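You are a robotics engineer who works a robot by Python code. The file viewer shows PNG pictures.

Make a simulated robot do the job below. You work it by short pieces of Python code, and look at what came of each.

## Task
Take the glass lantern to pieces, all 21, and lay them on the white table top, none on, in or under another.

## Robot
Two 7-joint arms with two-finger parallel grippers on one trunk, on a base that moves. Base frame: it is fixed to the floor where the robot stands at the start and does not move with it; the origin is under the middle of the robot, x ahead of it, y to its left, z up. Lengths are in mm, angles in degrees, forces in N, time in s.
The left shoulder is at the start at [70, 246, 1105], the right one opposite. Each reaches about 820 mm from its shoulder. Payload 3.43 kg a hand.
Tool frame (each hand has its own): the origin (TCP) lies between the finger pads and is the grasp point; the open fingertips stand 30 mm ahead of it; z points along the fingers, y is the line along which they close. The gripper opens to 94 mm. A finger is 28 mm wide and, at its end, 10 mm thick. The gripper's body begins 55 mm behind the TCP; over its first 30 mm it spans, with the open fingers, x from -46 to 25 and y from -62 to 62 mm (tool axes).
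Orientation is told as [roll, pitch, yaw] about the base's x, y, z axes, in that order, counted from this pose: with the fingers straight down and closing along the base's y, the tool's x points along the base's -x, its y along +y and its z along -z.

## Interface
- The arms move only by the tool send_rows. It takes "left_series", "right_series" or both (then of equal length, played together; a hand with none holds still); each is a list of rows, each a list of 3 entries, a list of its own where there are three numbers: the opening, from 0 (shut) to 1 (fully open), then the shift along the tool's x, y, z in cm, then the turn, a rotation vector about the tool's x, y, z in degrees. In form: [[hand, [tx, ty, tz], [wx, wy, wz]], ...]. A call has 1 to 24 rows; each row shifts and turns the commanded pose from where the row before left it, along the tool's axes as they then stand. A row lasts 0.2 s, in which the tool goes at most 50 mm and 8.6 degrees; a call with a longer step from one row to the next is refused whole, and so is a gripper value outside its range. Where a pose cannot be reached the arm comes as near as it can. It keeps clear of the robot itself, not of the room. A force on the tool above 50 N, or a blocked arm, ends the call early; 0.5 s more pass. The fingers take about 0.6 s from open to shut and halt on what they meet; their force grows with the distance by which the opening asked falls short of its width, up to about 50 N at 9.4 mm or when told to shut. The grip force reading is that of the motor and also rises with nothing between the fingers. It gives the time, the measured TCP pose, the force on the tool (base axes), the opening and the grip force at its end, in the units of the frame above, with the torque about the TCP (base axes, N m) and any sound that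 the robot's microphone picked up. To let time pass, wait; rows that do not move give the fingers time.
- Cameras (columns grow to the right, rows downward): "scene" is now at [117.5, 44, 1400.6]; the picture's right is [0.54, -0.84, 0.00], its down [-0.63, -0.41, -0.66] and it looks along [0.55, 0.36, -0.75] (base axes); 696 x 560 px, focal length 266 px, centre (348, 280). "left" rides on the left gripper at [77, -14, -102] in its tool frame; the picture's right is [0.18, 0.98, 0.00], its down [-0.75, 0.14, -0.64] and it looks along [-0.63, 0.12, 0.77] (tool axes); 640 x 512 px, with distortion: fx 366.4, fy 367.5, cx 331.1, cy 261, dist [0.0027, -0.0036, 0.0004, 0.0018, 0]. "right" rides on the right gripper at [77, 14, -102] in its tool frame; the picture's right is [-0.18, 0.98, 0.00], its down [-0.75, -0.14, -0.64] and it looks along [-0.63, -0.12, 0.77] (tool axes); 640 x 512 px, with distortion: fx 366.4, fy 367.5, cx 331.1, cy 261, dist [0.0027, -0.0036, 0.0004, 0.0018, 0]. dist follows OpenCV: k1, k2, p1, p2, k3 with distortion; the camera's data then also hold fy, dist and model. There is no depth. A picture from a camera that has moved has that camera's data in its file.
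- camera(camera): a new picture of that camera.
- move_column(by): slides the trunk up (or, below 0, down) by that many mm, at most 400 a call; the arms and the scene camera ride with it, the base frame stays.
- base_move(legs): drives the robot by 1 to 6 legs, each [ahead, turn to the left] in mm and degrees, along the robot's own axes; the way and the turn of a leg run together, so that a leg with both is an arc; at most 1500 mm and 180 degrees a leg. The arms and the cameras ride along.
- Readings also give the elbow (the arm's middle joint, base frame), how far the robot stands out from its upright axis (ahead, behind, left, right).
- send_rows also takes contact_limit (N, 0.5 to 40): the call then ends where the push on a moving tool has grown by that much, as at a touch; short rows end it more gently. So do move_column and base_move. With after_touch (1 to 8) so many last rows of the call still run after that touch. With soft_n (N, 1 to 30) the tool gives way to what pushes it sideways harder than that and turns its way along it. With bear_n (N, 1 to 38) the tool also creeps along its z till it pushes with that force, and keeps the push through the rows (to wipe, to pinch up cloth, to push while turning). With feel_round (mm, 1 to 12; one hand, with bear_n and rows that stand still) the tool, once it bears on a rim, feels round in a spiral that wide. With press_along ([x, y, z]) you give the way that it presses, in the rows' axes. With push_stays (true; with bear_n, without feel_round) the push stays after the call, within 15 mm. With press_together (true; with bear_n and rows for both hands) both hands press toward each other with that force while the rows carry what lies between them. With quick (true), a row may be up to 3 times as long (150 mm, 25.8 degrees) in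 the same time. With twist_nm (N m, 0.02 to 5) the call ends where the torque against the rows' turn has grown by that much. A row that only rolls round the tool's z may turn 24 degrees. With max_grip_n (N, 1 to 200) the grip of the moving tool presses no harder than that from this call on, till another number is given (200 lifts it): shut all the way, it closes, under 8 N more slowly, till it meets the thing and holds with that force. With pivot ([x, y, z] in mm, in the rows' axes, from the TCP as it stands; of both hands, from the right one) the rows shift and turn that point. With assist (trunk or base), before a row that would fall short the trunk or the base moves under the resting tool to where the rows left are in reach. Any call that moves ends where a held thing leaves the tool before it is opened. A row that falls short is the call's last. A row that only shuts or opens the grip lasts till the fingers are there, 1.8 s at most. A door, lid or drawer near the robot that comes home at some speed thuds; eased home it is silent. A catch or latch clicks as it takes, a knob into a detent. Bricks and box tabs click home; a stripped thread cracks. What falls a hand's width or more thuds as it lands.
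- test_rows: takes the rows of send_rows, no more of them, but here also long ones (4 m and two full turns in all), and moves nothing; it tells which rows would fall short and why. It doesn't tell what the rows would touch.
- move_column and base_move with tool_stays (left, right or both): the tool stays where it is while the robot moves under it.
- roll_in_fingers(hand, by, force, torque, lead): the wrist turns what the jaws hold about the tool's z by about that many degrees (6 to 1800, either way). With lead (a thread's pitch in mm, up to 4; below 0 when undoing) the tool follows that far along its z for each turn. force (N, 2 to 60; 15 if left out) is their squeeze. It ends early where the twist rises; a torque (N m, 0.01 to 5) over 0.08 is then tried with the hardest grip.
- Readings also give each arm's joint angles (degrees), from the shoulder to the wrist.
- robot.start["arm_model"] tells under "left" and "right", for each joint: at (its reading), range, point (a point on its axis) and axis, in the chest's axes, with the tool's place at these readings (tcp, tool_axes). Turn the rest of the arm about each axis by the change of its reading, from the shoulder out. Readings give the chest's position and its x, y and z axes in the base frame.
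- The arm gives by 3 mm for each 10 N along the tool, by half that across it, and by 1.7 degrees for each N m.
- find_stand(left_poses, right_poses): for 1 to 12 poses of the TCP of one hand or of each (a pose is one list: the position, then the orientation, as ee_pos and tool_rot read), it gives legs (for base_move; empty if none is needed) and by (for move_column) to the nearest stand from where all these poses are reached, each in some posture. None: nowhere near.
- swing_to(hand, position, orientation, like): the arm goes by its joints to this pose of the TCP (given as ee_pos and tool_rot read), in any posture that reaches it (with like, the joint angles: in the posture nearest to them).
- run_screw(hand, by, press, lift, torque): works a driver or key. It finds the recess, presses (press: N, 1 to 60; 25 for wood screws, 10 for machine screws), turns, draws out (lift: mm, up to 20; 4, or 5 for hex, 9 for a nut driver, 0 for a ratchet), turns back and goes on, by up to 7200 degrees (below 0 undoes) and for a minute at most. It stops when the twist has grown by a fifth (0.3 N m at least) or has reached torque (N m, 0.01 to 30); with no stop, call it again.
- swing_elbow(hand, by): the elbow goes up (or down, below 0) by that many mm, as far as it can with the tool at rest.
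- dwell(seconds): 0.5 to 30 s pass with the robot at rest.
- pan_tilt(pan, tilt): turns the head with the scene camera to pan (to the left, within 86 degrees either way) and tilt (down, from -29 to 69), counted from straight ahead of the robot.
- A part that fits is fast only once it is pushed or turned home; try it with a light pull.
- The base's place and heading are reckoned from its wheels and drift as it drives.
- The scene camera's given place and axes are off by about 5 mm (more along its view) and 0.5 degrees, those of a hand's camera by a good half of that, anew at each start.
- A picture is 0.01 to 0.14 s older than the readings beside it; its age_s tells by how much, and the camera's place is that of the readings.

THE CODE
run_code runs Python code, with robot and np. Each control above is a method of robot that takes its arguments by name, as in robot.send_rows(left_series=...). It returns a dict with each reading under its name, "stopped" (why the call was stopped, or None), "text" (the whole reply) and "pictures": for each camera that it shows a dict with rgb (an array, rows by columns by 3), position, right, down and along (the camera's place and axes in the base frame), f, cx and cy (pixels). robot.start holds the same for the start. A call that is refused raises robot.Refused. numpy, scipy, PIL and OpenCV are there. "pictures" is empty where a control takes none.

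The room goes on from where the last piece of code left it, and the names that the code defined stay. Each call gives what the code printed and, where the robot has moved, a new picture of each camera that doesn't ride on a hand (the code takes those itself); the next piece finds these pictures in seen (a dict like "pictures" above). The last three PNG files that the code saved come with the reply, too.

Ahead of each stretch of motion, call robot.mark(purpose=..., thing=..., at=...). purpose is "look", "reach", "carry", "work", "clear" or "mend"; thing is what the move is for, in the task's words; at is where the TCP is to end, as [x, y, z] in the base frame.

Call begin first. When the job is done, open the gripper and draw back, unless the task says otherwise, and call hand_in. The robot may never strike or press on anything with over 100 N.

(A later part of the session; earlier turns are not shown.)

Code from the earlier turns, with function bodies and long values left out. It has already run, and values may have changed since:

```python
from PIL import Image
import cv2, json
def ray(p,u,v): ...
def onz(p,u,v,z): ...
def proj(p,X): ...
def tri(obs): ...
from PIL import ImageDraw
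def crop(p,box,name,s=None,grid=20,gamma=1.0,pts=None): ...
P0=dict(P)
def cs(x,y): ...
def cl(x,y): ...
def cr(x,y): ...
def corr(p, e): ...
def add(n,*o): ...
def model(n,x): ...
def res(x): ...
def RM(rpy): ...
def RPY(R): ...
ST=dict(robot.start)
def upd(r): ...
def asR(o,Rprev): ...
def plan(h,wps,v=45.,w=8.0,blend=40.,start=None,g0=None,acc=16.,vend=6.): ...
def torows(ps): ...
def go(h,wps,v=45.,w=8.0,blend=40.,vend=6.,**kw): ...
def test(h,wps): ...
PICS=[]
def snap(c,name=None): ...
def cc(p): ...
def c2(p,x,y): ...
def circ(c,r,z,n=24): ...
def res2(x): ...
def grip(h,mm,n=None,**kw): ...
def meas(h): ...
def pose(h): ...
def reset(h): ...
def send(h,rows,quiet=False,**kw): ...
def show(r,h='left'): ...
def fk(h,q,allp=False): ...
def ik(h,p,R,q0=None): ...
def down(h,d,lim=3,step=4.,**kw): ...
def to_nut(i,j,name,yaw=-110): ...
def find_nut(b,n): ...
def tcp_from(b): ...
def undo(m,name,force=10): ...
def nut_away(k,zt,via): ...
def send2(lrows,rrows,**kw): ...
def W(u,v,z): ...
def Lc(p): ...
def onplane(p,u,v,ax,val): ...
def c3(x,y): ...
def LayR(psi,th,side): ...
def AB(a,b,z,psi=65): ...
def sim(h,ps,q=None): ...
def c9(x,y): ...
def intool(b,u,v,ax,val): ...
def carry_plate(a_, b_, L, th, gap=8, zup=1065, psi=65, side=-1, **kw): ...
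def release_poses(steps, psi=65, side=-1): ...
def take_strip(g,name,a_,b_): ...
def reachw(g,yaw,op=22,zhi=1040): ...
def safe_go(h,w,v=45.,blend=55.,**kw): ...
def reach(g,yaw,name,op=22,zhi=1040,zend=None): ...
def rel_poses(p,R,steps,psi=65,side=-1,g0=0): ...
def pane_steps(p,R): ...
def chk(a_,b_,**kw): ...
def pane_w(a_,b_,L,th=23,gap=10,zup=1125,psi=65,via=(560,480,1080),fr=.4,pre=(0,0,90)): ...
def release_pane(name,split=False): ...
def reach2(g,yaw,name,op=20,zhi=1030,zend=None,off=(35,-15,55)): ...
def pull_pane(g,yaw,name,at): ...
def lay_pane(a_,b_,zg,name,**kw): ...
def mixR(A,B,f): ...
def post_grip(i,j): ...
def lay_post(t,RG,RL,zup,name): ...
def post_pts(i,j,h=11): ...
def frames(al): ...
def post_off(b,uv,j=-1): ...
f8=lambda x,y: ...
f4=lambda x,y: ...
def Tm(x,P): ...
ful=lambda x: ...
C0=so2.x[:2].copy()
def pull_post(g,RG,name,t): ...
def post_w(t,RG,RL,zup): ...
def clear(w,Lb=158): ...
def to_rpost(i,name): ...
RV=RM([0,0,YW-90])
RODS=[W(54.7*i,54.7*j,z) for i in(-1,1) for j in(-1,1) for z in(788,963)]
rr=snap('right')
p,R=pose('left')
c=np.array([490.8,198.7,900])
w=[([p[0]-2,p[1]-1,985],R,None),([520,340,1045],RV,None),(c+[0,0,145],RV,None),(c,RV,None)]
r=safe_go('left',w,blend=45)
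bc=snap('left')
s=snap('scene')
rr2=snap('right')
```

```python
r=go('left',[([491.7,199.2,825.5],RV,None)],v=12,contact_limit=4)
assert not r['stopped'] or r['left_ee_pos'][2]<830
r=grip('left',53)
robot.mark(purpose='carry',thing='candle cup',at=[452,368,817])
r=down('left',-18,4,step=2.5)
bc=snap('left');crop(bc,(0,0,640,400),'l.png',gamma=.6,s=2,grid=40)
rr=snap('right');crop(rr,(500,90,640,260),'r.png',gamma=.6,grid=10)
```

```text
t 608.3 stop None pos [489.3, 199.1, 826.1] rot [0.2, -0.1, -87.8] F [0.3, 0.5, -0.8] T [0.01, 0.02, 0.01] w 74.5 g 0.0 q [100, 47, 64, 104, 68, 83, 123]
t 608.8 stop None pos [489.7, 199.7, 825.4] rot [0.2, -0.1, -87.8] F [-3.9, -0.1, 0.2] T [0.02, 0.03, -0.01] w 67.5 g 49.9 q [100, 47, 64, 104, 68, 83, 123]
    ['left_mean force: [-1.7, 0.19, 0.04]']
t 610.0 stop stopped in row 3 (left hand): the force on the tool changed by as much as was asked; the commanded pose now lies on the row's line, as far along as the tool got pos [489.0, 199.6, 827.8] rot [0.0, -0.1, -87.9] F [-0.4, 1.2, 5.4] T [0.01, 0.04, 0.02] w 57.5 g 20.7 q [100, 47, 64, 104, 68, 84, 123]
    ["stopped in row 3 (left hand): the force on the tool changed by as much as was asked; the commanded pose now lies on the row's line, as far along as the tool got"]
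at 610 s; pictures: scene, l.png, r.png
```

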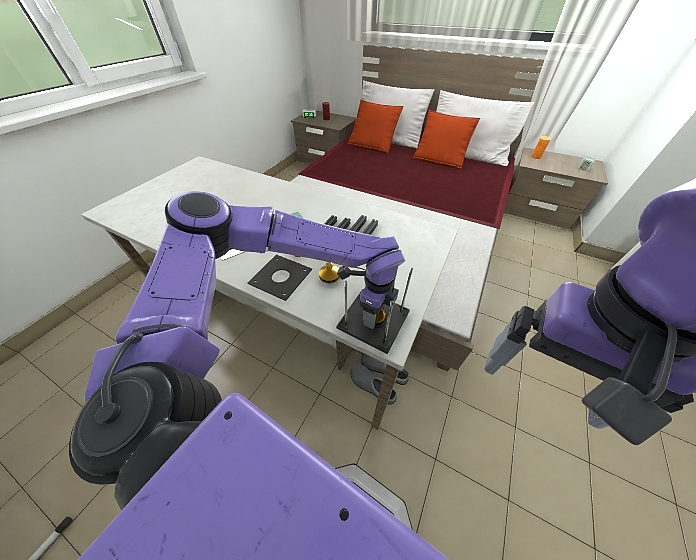

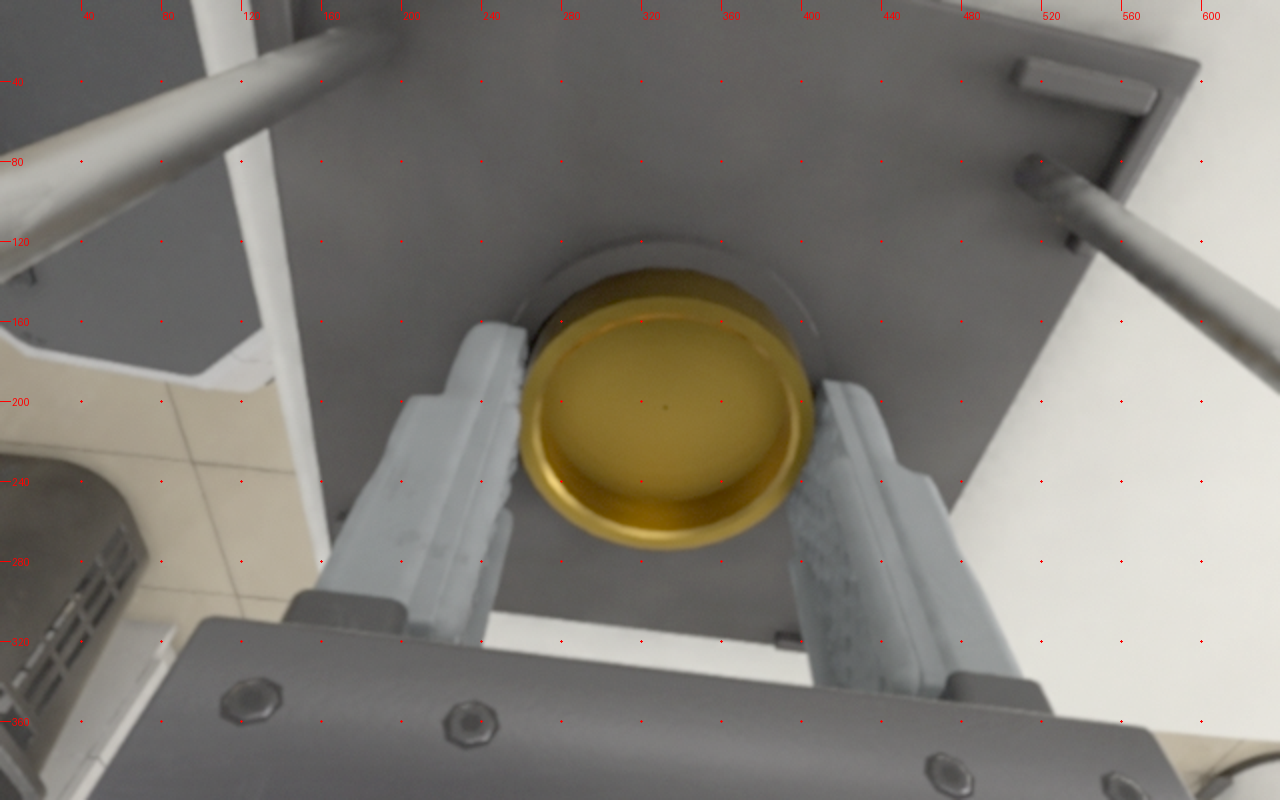

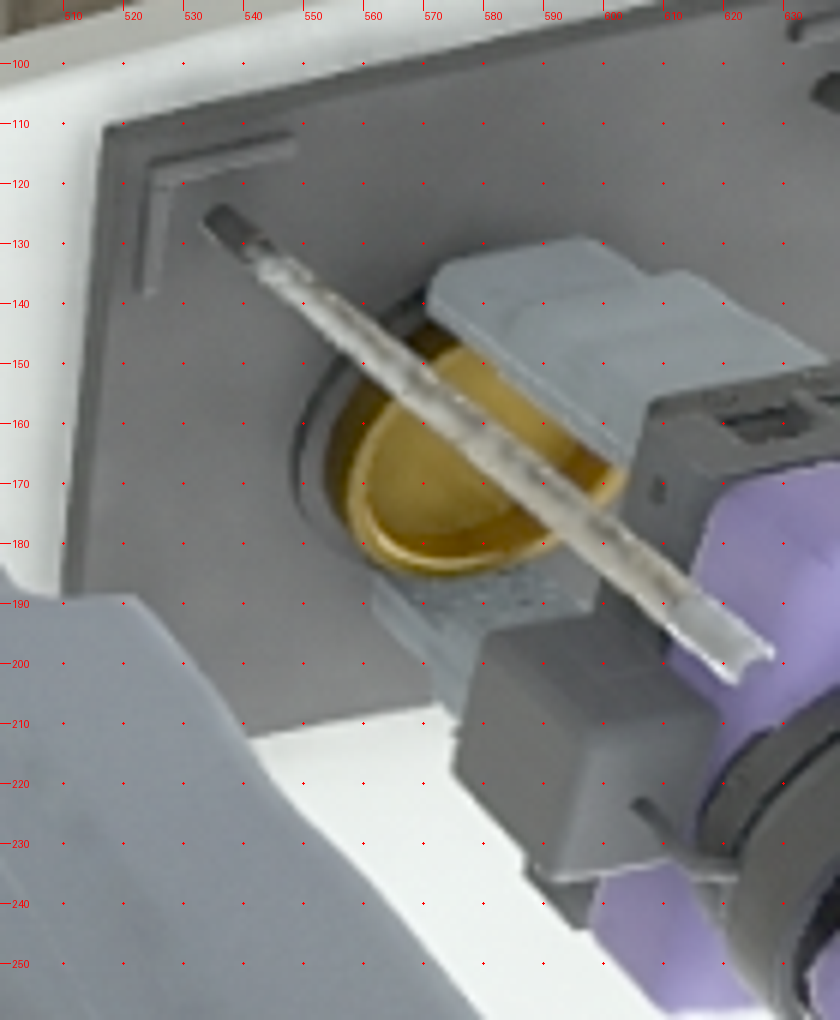

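```python
r=down('left',-20,10,step=2.5)
bc=snap('left');crop(bc,(0,0,640,400),'l.png',gamma=.6,s=2,grid=40)
rr=snap('right');crop(rr,(500,90,640,260),'r.png',gamma=.6,grid=10)
```

```text
t 612.1 stop None pos [489.8, 198.9, 845.3] rot [0.0, -0.1, -87.9] F [0.2, -0.2, -1.6] T [0.01, 0.04, 0.01] w 57.5 g 20.4 q [102, 48, 64, 105, 69, 86, 122]
at 612 s; pictures: scene, l.png, r.png
```

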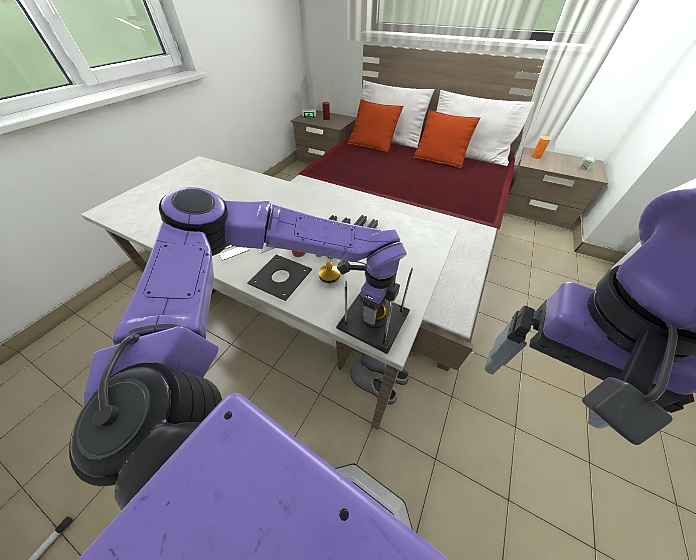

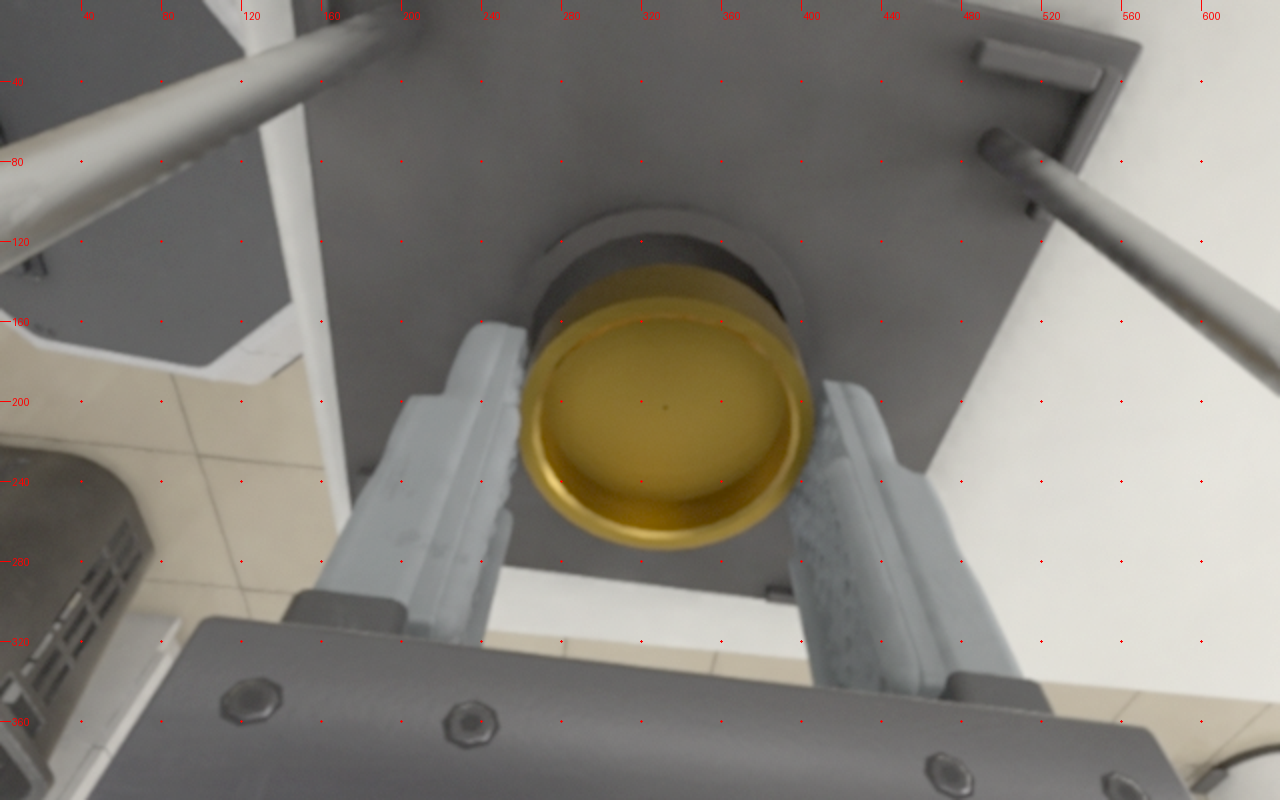

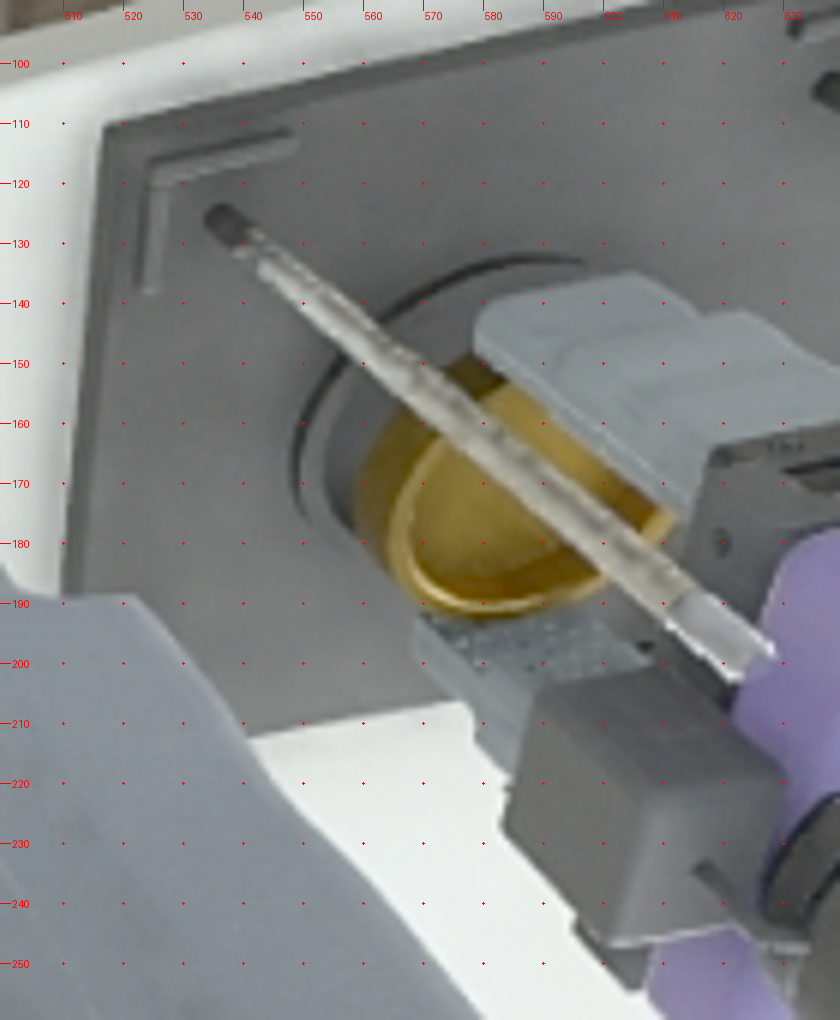

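```python
p,R=pose('left')
w=[([p[0],p[1],1040],RV,None),([447,365,1035],-85,None),([447,365,826],-85,None)]
r=safe_go('left',w,blend=35,v=40);assert not r['stopped']
r=down('left',18,3,step=3);assert r['stopped'] and r['left_ee_pos'][2]<822
robot.mark(purpose='clear',thing='candle cup',at=[447,365,900])
grip('left',74)
bc=snap('left');crop(bc,(0,0,640,400),'l.png',gamma=.6,s=2,grid=40)
s=snap('scene'); crop(s,(230,200,470,470),'s.png',gamma=.7,grid=20)
rr=snap('right');crop(rr,(0,0,640,400),'r.png',gamma=.7,s=2,grid=40)
```

```text
t 615.9 stop None pos [447.2, 364.7, 825.3] rot [0.1, -0.1, -84.8] F [-0.4, -0.3, -1.3] T [0.0, 0.02, 0.0] w 57.5 g 20.0 q [114, 74, 49, 111, 65, 84, 106]
t 617.5 stop stopped in row 5 (left hand): the force on the tool changed by as much as was asked; the commanded pose now lies on the row's line, as far along as the tool got pos [447.9, 364.5, 816.9] rot [0.1, -0.1, -84.8] F [0.0, 0.5, -2.0] T [0.0, 0.02, 0.06] w 57.5 g 20.3 q [112, 73, 49, 110, 66, 82, 106]
    ["stopped in row 5 (left hand): the force on the tool changed by as much as was asked; the commanded pose now lies on the row's line, as far along as the tool got"]
t 618.1 stop None pos [447.5, 364.1, 816.7] rot [0.1, -0.1, -84.8] F [-0.4, 0.1, 0.1] T [-0.01, -0.02, 0.0] w 73.5 g 0.0 q [112, 74, 49, 110, 66, 82, 106]
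    ['left_mean force: [-0.05, 0.12, -0.12]']
at 618 s; pictures: scene, l.png, s.png, r.png
```

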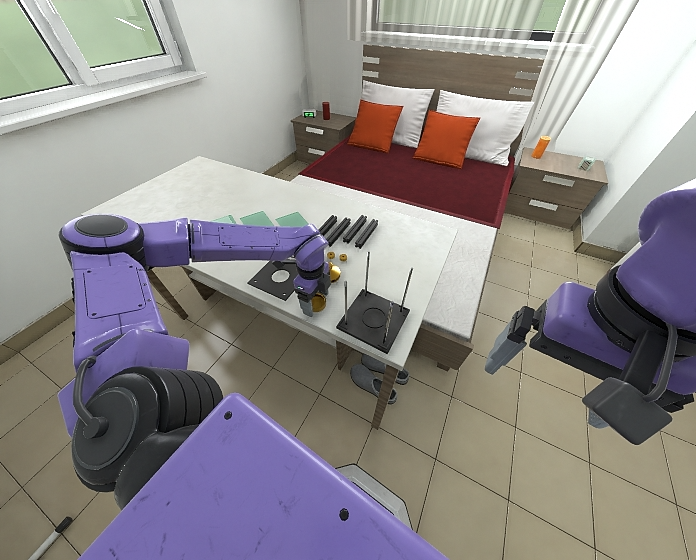

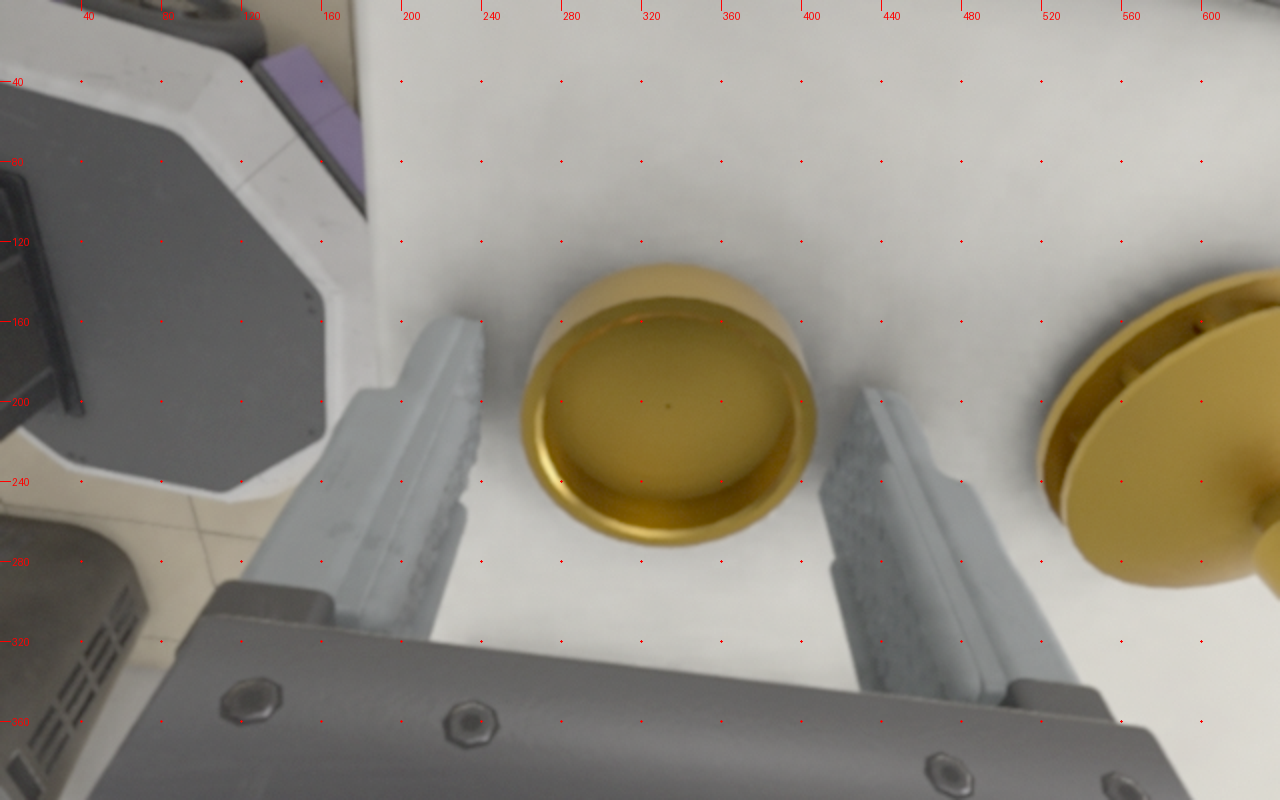

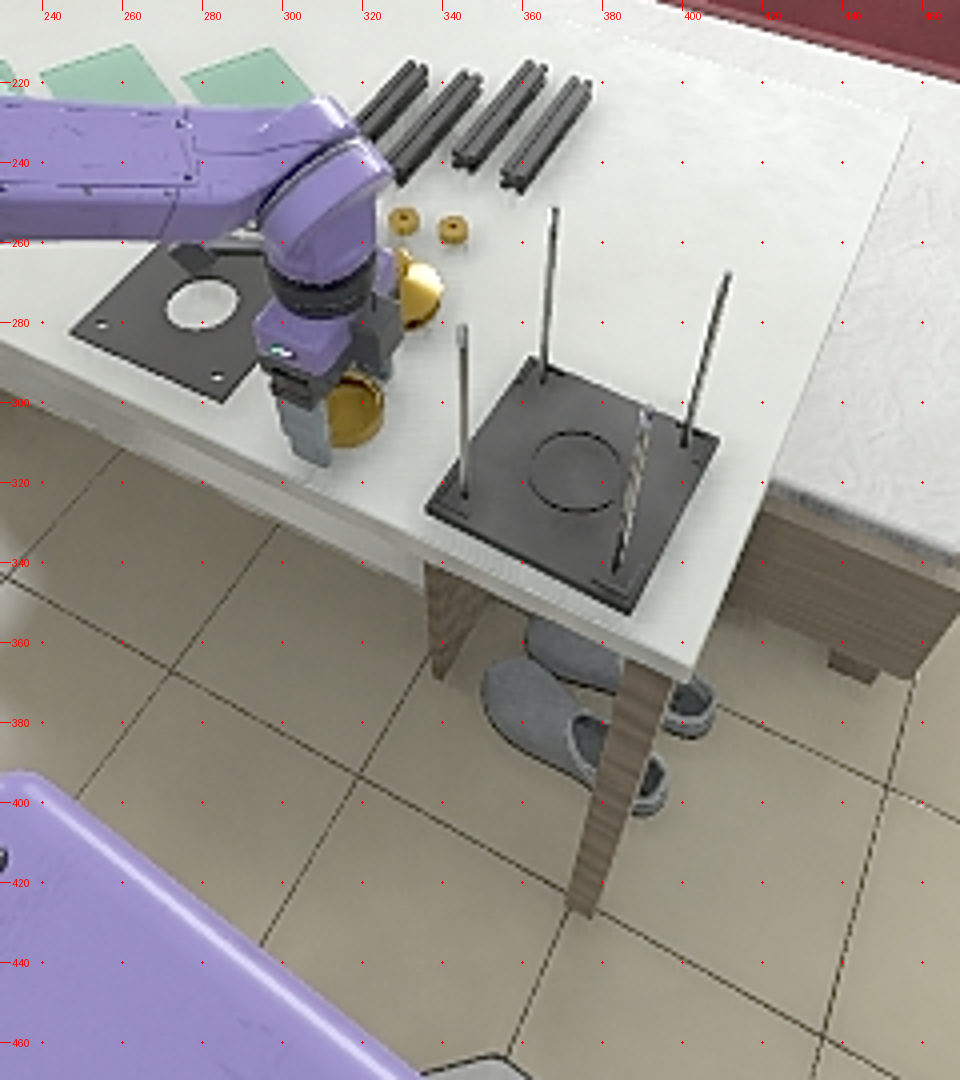

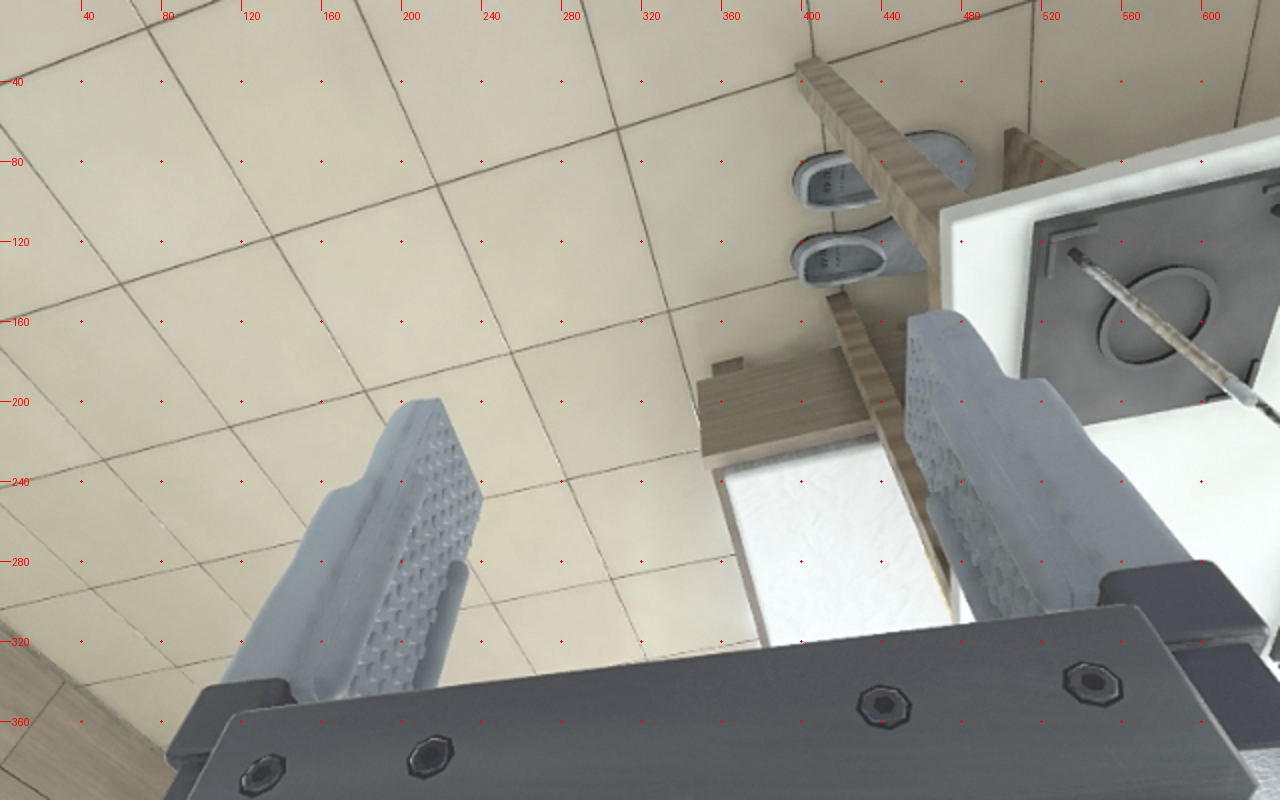

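```python
def floormap(pics,x0=-900,x1=1400,y0=-1200,y1=1800,res=2.5,z=0):
    xs=np.arange(x1,x0,-res);ys=np.arange(y1,y0,-res);Xg,Yg=np.meshgrid(xs,ys,indexing='ij')
    Pw=np.stack([Xg,Yg,np.full_like(Xg,z)],-1);acc=np.zeros(Pw.shape);cnt=np.zeros(Xg.shape);hits=np.zeros(Xg.shape)
    for p in pics:
        q=cc(p);D=Pw-q['position'];zc=D@q['along'];zz=np.maximum(zc,1)
        mu=(q['f']*(D@q['right'])/zz+q['cx']).astype(np.float32);mv=(q.get('fy',q['f'])*(D@q['down'])/zz+q['cy']).astype(np.float32);mu[zc<1]=-10
        hsv=cv2.cvtColor(p['rgb'],cv2.COLOR_RGB2HSV)
        m=((hsv[...,0]>14)&(hsv[...,0]<34)&(hsv[...,1]>20)&(hsv[...,1]<75)&(hsv[...,2]>95)).astype(np.uint8)
        m=cv2.morphologyEx(m,cv2.MORPH_OPEN,np.ones((3,3)))
        br=((hsv[...,0]>15)&(hsv[...,0]<32)&(hsv[...,1]>100)&(hsv[...,2]>50)).astype(np.uint8)
        k,lab,st,ce=cv2.connectedComponentsWithStats(br)
        sm=np.isin(lab,[i for i in range(1,k) if 3<st[i,4]<130]).astype(np.uint8)
        M=cv2.remap(m,mu,mv,cv2.INTER_NEAREST);acc+=cv2.remap(p['rgb'],mu,mv,cv2.INTER_LINEAR)*M[...,None];cnt+=M
        hits+=cv2.remap(sm,mu,mv,cv2.INTER_NEAREST)
    im=(acc/np.maximum(cnt,1)[...,None]).astype(np.uint8);im[hits>0]=[255,0,0]
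    im=Image.fromarray(im);d=ImageDraw.Draw(im)
    for x in range(int(x0//200+1)*200,int(x1),200):
        for y in range(int(y0//200+1)*200,int(y1),200):
            u,v=(y1-y)/res,(x1-x)/res;d.ellipse([u-1,v-1,u+1,v+1],fill=(0,0,255))
            if x%400==0 and y%400==0:d.text((u+2,v),f'{x},{y}',fill=(0,120,255))
    return im
floormap(PICS+list(P0.values())).save('map.png')
```

```text
at 618 s; pictures: map.png
```

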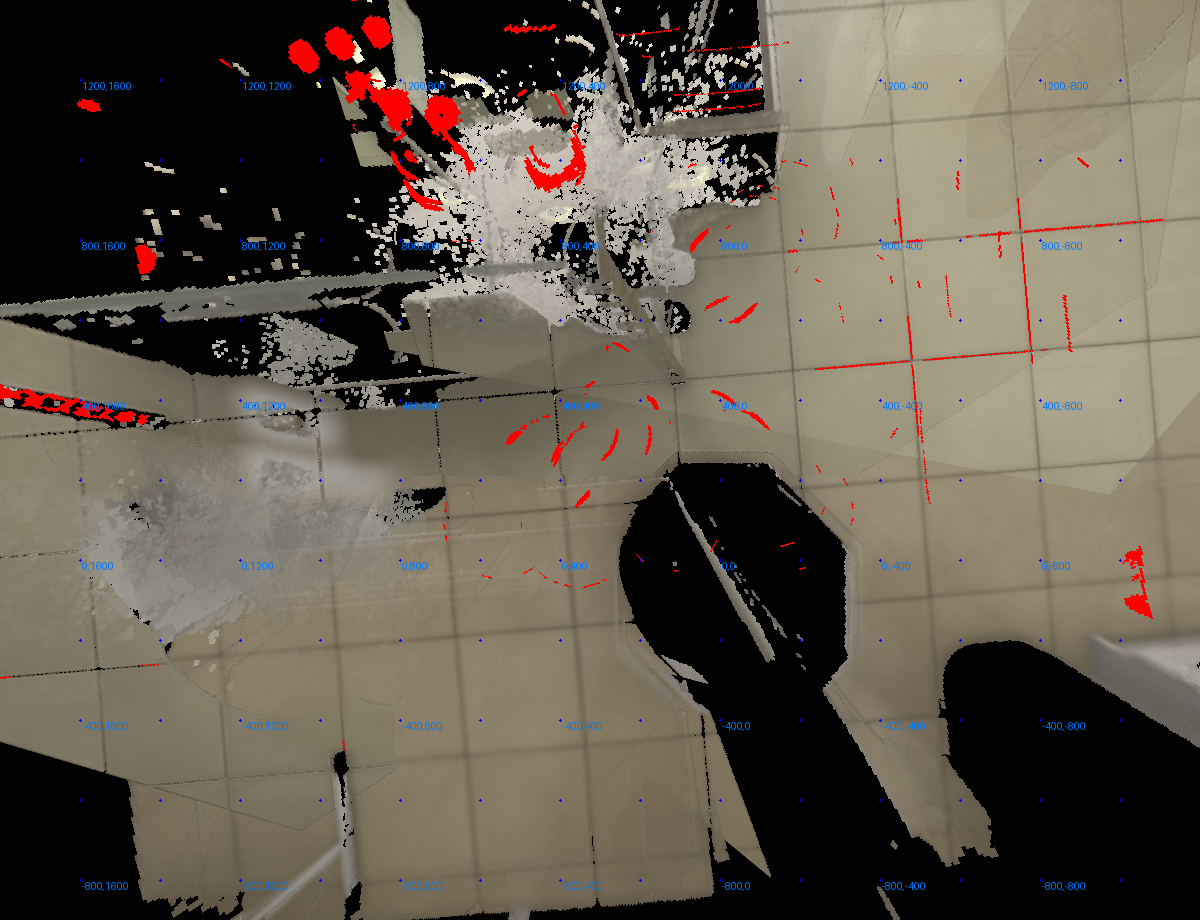

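```python
p,R=pose('left')
for t,yaw in [([240,520,900],-85),([240,600,900],-85),([220,620,880],-60),([250,480,850],-85)]:
    w=[(p+[0,0,75],R,None),([t[0]+30,t[1]-30,900],yaw,None),(t,yaw,None)]
    qq=sim('left',plan('left',w));print(t,qq,fk('left',qq[0],True)[2][3].round(),robot.test_rows(left_series=torows(plan('left',w)))['text'])
print(ST['right_elbow'],ST['stands out'])
```

```text
[240, 520, 900] (array([107., 132.,  78., 130.,  40., 122.,  52.]), array([10.6,  0. ])) [ -93.  482. 1046.] every row is in reach
[240, 600, 900] (array([108., 128.,  80., 114.,  40., 121.,  40.]), array([9.7, 0. ])) [ -76.  493. 1049.] every row is in reach
[220, 620, 880] (array([110., 131.,  77., 111.,  38., 119.,  61.]), array([9.6, 0. ])) [ -85.  485. 1038.] every row is in reach
[250, 480, 850] (array([110., 131.,  66., 134.,  38., 113.,  63.]), array([10.7,  0. ])) [ -85.  483. 1033.] every row is in reach
[257.2, -405.2, 1262.5] [501.0, 272.0, 590.0, 467.0]
at 618 s; pictures: scene
```

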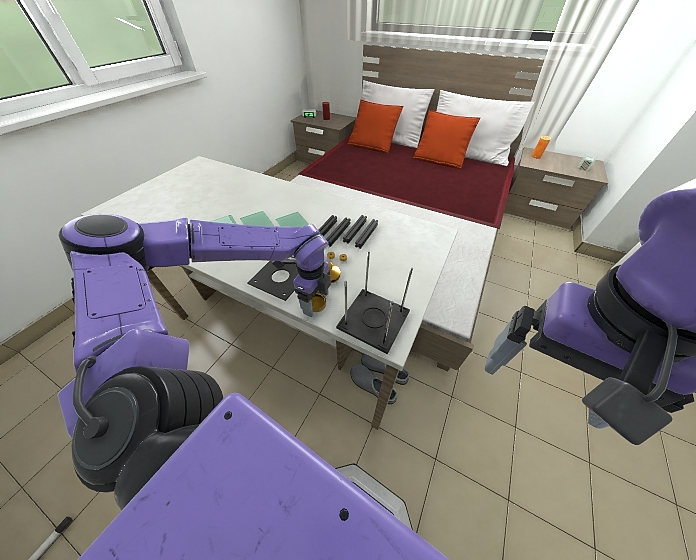

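```python
t=[235,560,900]
robot.mark(purpose='mend',thing='fallen nut',at=t)
r=safe_go('left',[(p+[0,0,80],R,None),(t,-85,50)],blend=35)
bl=snap('left');crop(bl,(0,0,640,400),'l.png',gamma=.7,s=2,grid=40)
s=snap('scene'); crop(s,(140,190,470,400),'s.png',gamma=.8,grid=0);print(ST['stands out'],ST['left_elbow'])
```

```text
t 620.9 stop None pos [233.5, 560.2, 898.9] rot [0.1, 0.0, -85.0] F [-1.0, 0.3, -0.4] T [-0.02, -0.03, 0.02] w 51.7 g 0.2 q [111, 132, 77, 123, 36, 125, 42]
[380.0, 272.0, 663.0, 467.0] [-87.7, 480.7, 1033.1]
at 621 s; pictures: scene, l.png, s.png
```

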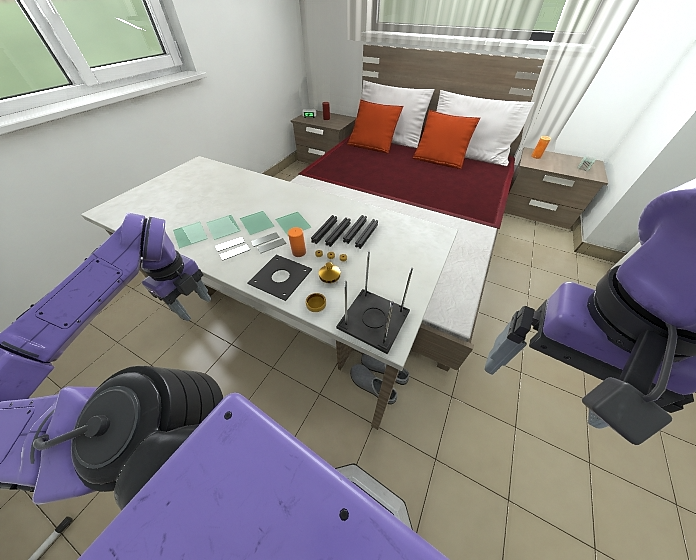

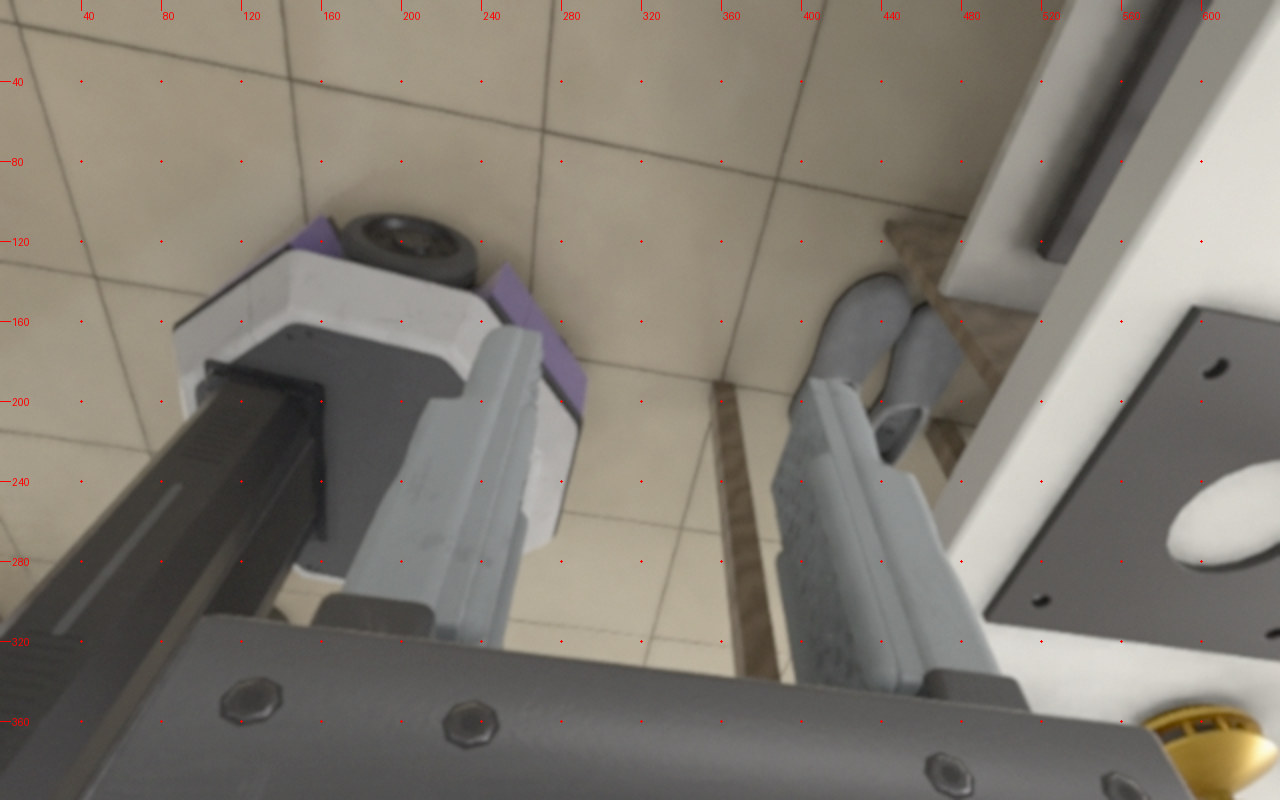

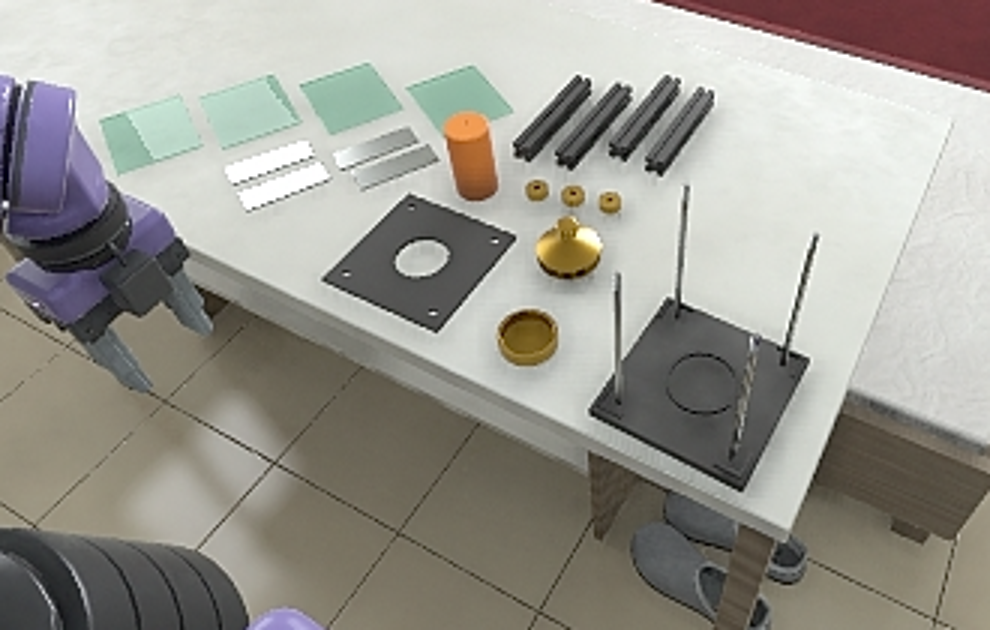

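```python
robot.mark(purpose='mend',thing='fallen nut',at=[235,560,500])
r=upd(robot.move_column(by=-400));show(r);reset('left');reset('right')
s=snap('scene'); crop(s,(0,0,696,560),'s.png',gamma=.75,grid=40,s=2)
bl=snap('left');crop(bl,(0,0,640,400),'l.png',gamma=.7,s=2,grid=40)
rr=snap('right');crop(rr,(0,0,640,400),'r.png',gamma=.7,s=2,grid=40)
```

```text
t 626.4 stop None pos [233.9, 559.7, 499.8] rot [0.0, 0.0, -85.0] F [0.0, -0.6, -0.1] T [-0.03, 0.0, 0.0] w 51.7 g 0.2 q [111, 132, 78, 122, 36, 125, 43]
at 626 s; pictures: scene, s.png, l.png, r.png
```

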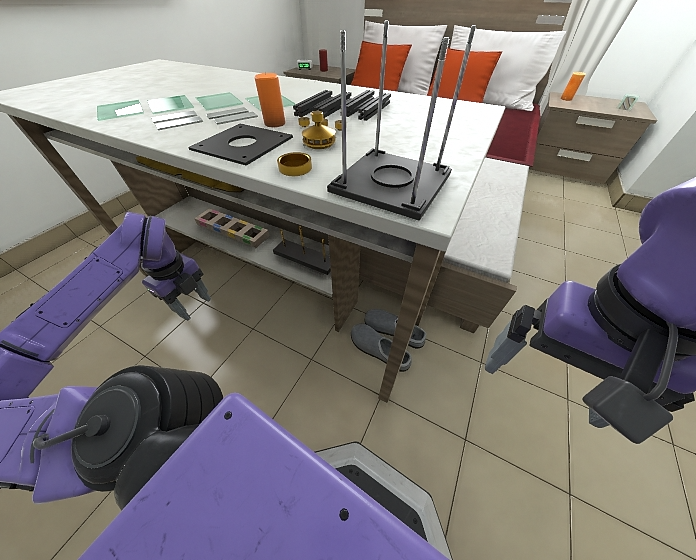

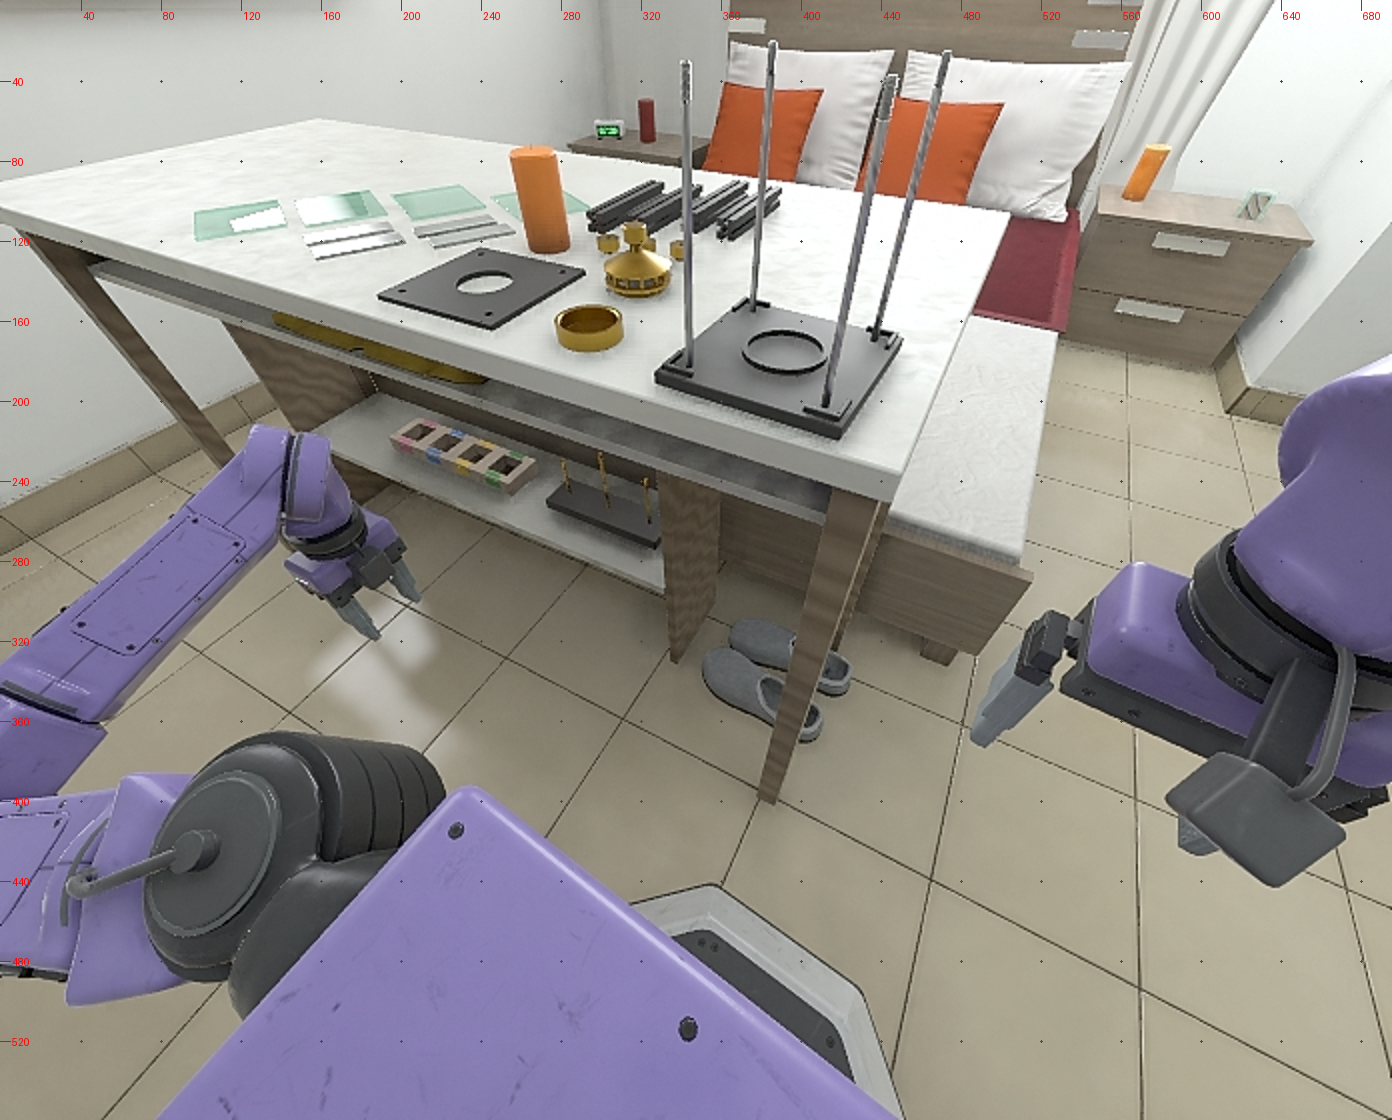

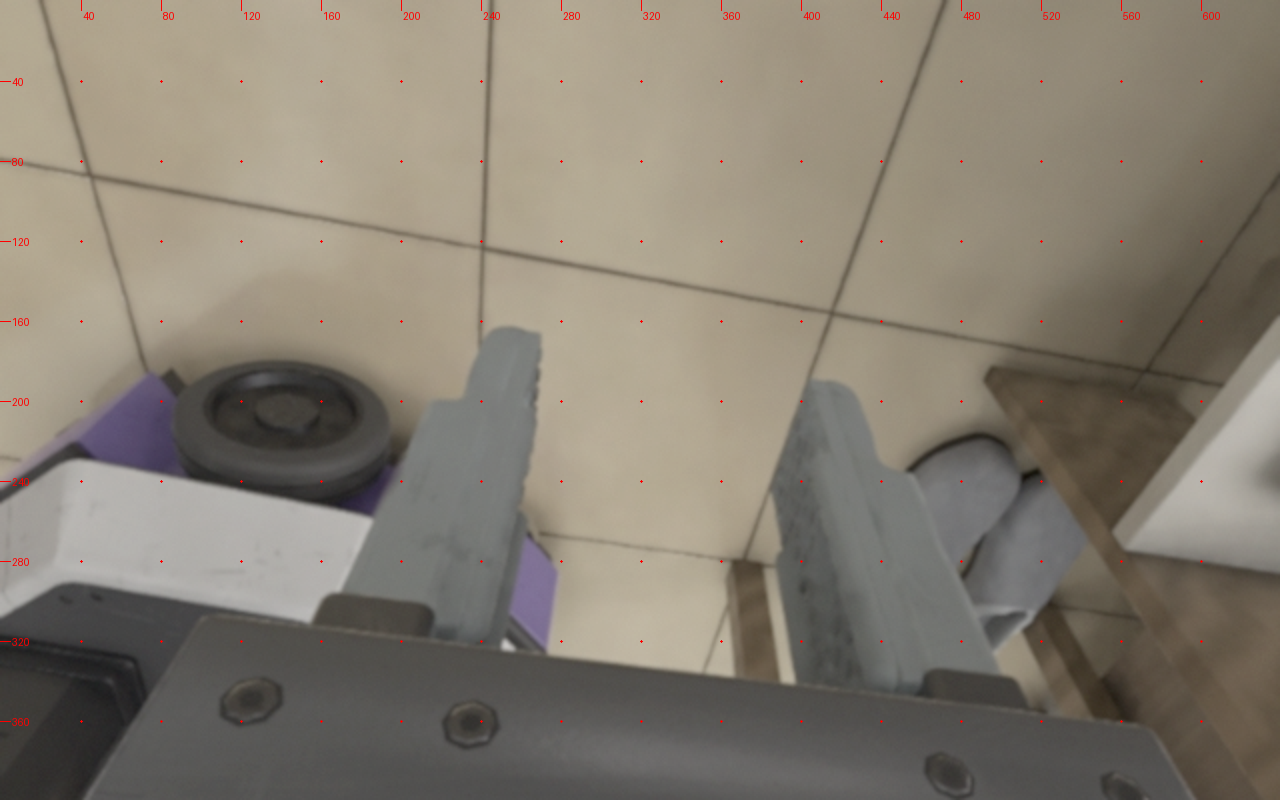

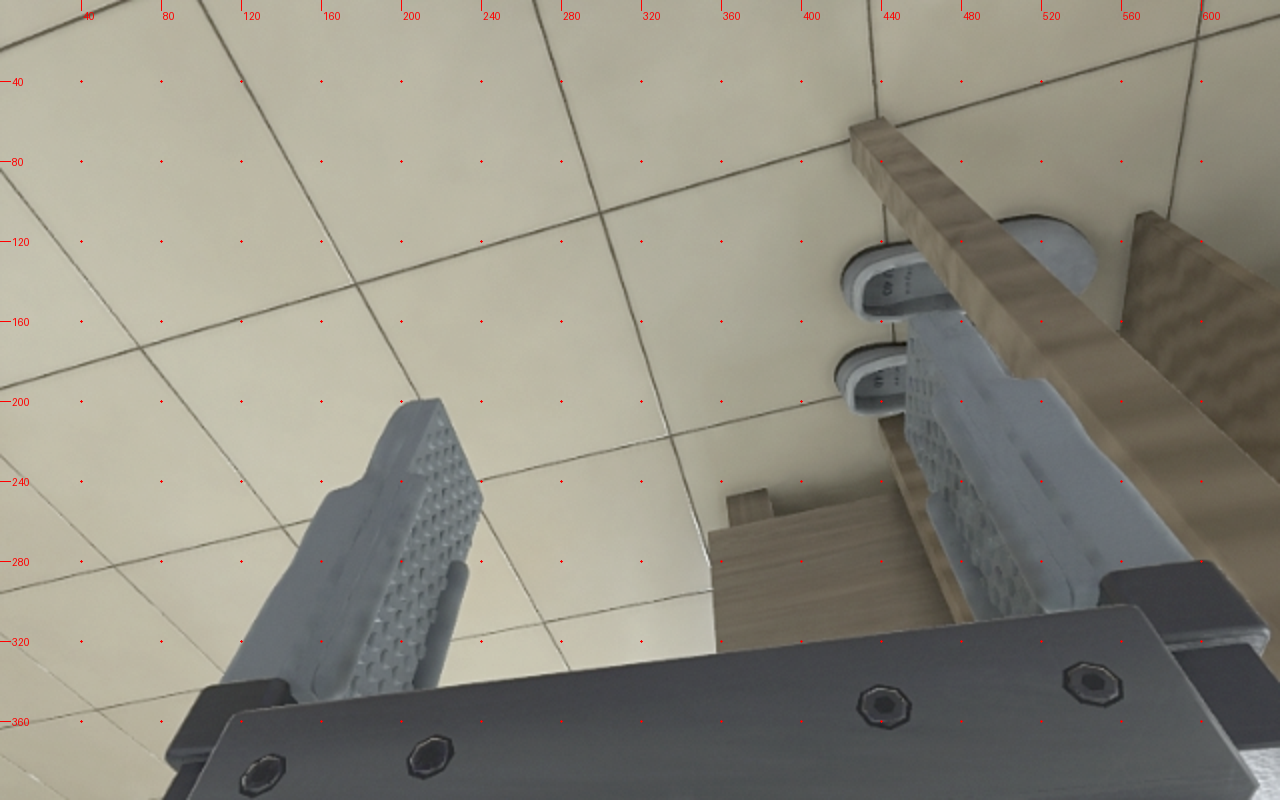

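```python
crop(s,(100,130,420,350),'s0.png',gamma=.6,grid=20,s=4)
robot.mark(purpose='mend',thing='fallen nut',at=[235,560,250])
r=upd(robot.move_column(by=-250));show(r);reset('left');reset('right')
s=snap('scene'); crop(s,(0,0,696,560),'s.png',gamma=.7,grid=40,s=2)
bl=snap('left');crop(bl,(0,0,640,400),'l.png',gamma=.7,s=2,grid=40)
rr=snap('right')
```

```text
t 630.0 stop None pos [233.1, 560.6, 249.5] rot [0.0, 0.0, -85.0] F [0.2, -1.5, -0.2] T [-0.01, 0.0, -0.01] w 51.7 g 0.0 q [111, 132, 77, 122, 36, 125, 42]
at 630 s; pictures: scene, s0.png, s.png, l.png
```

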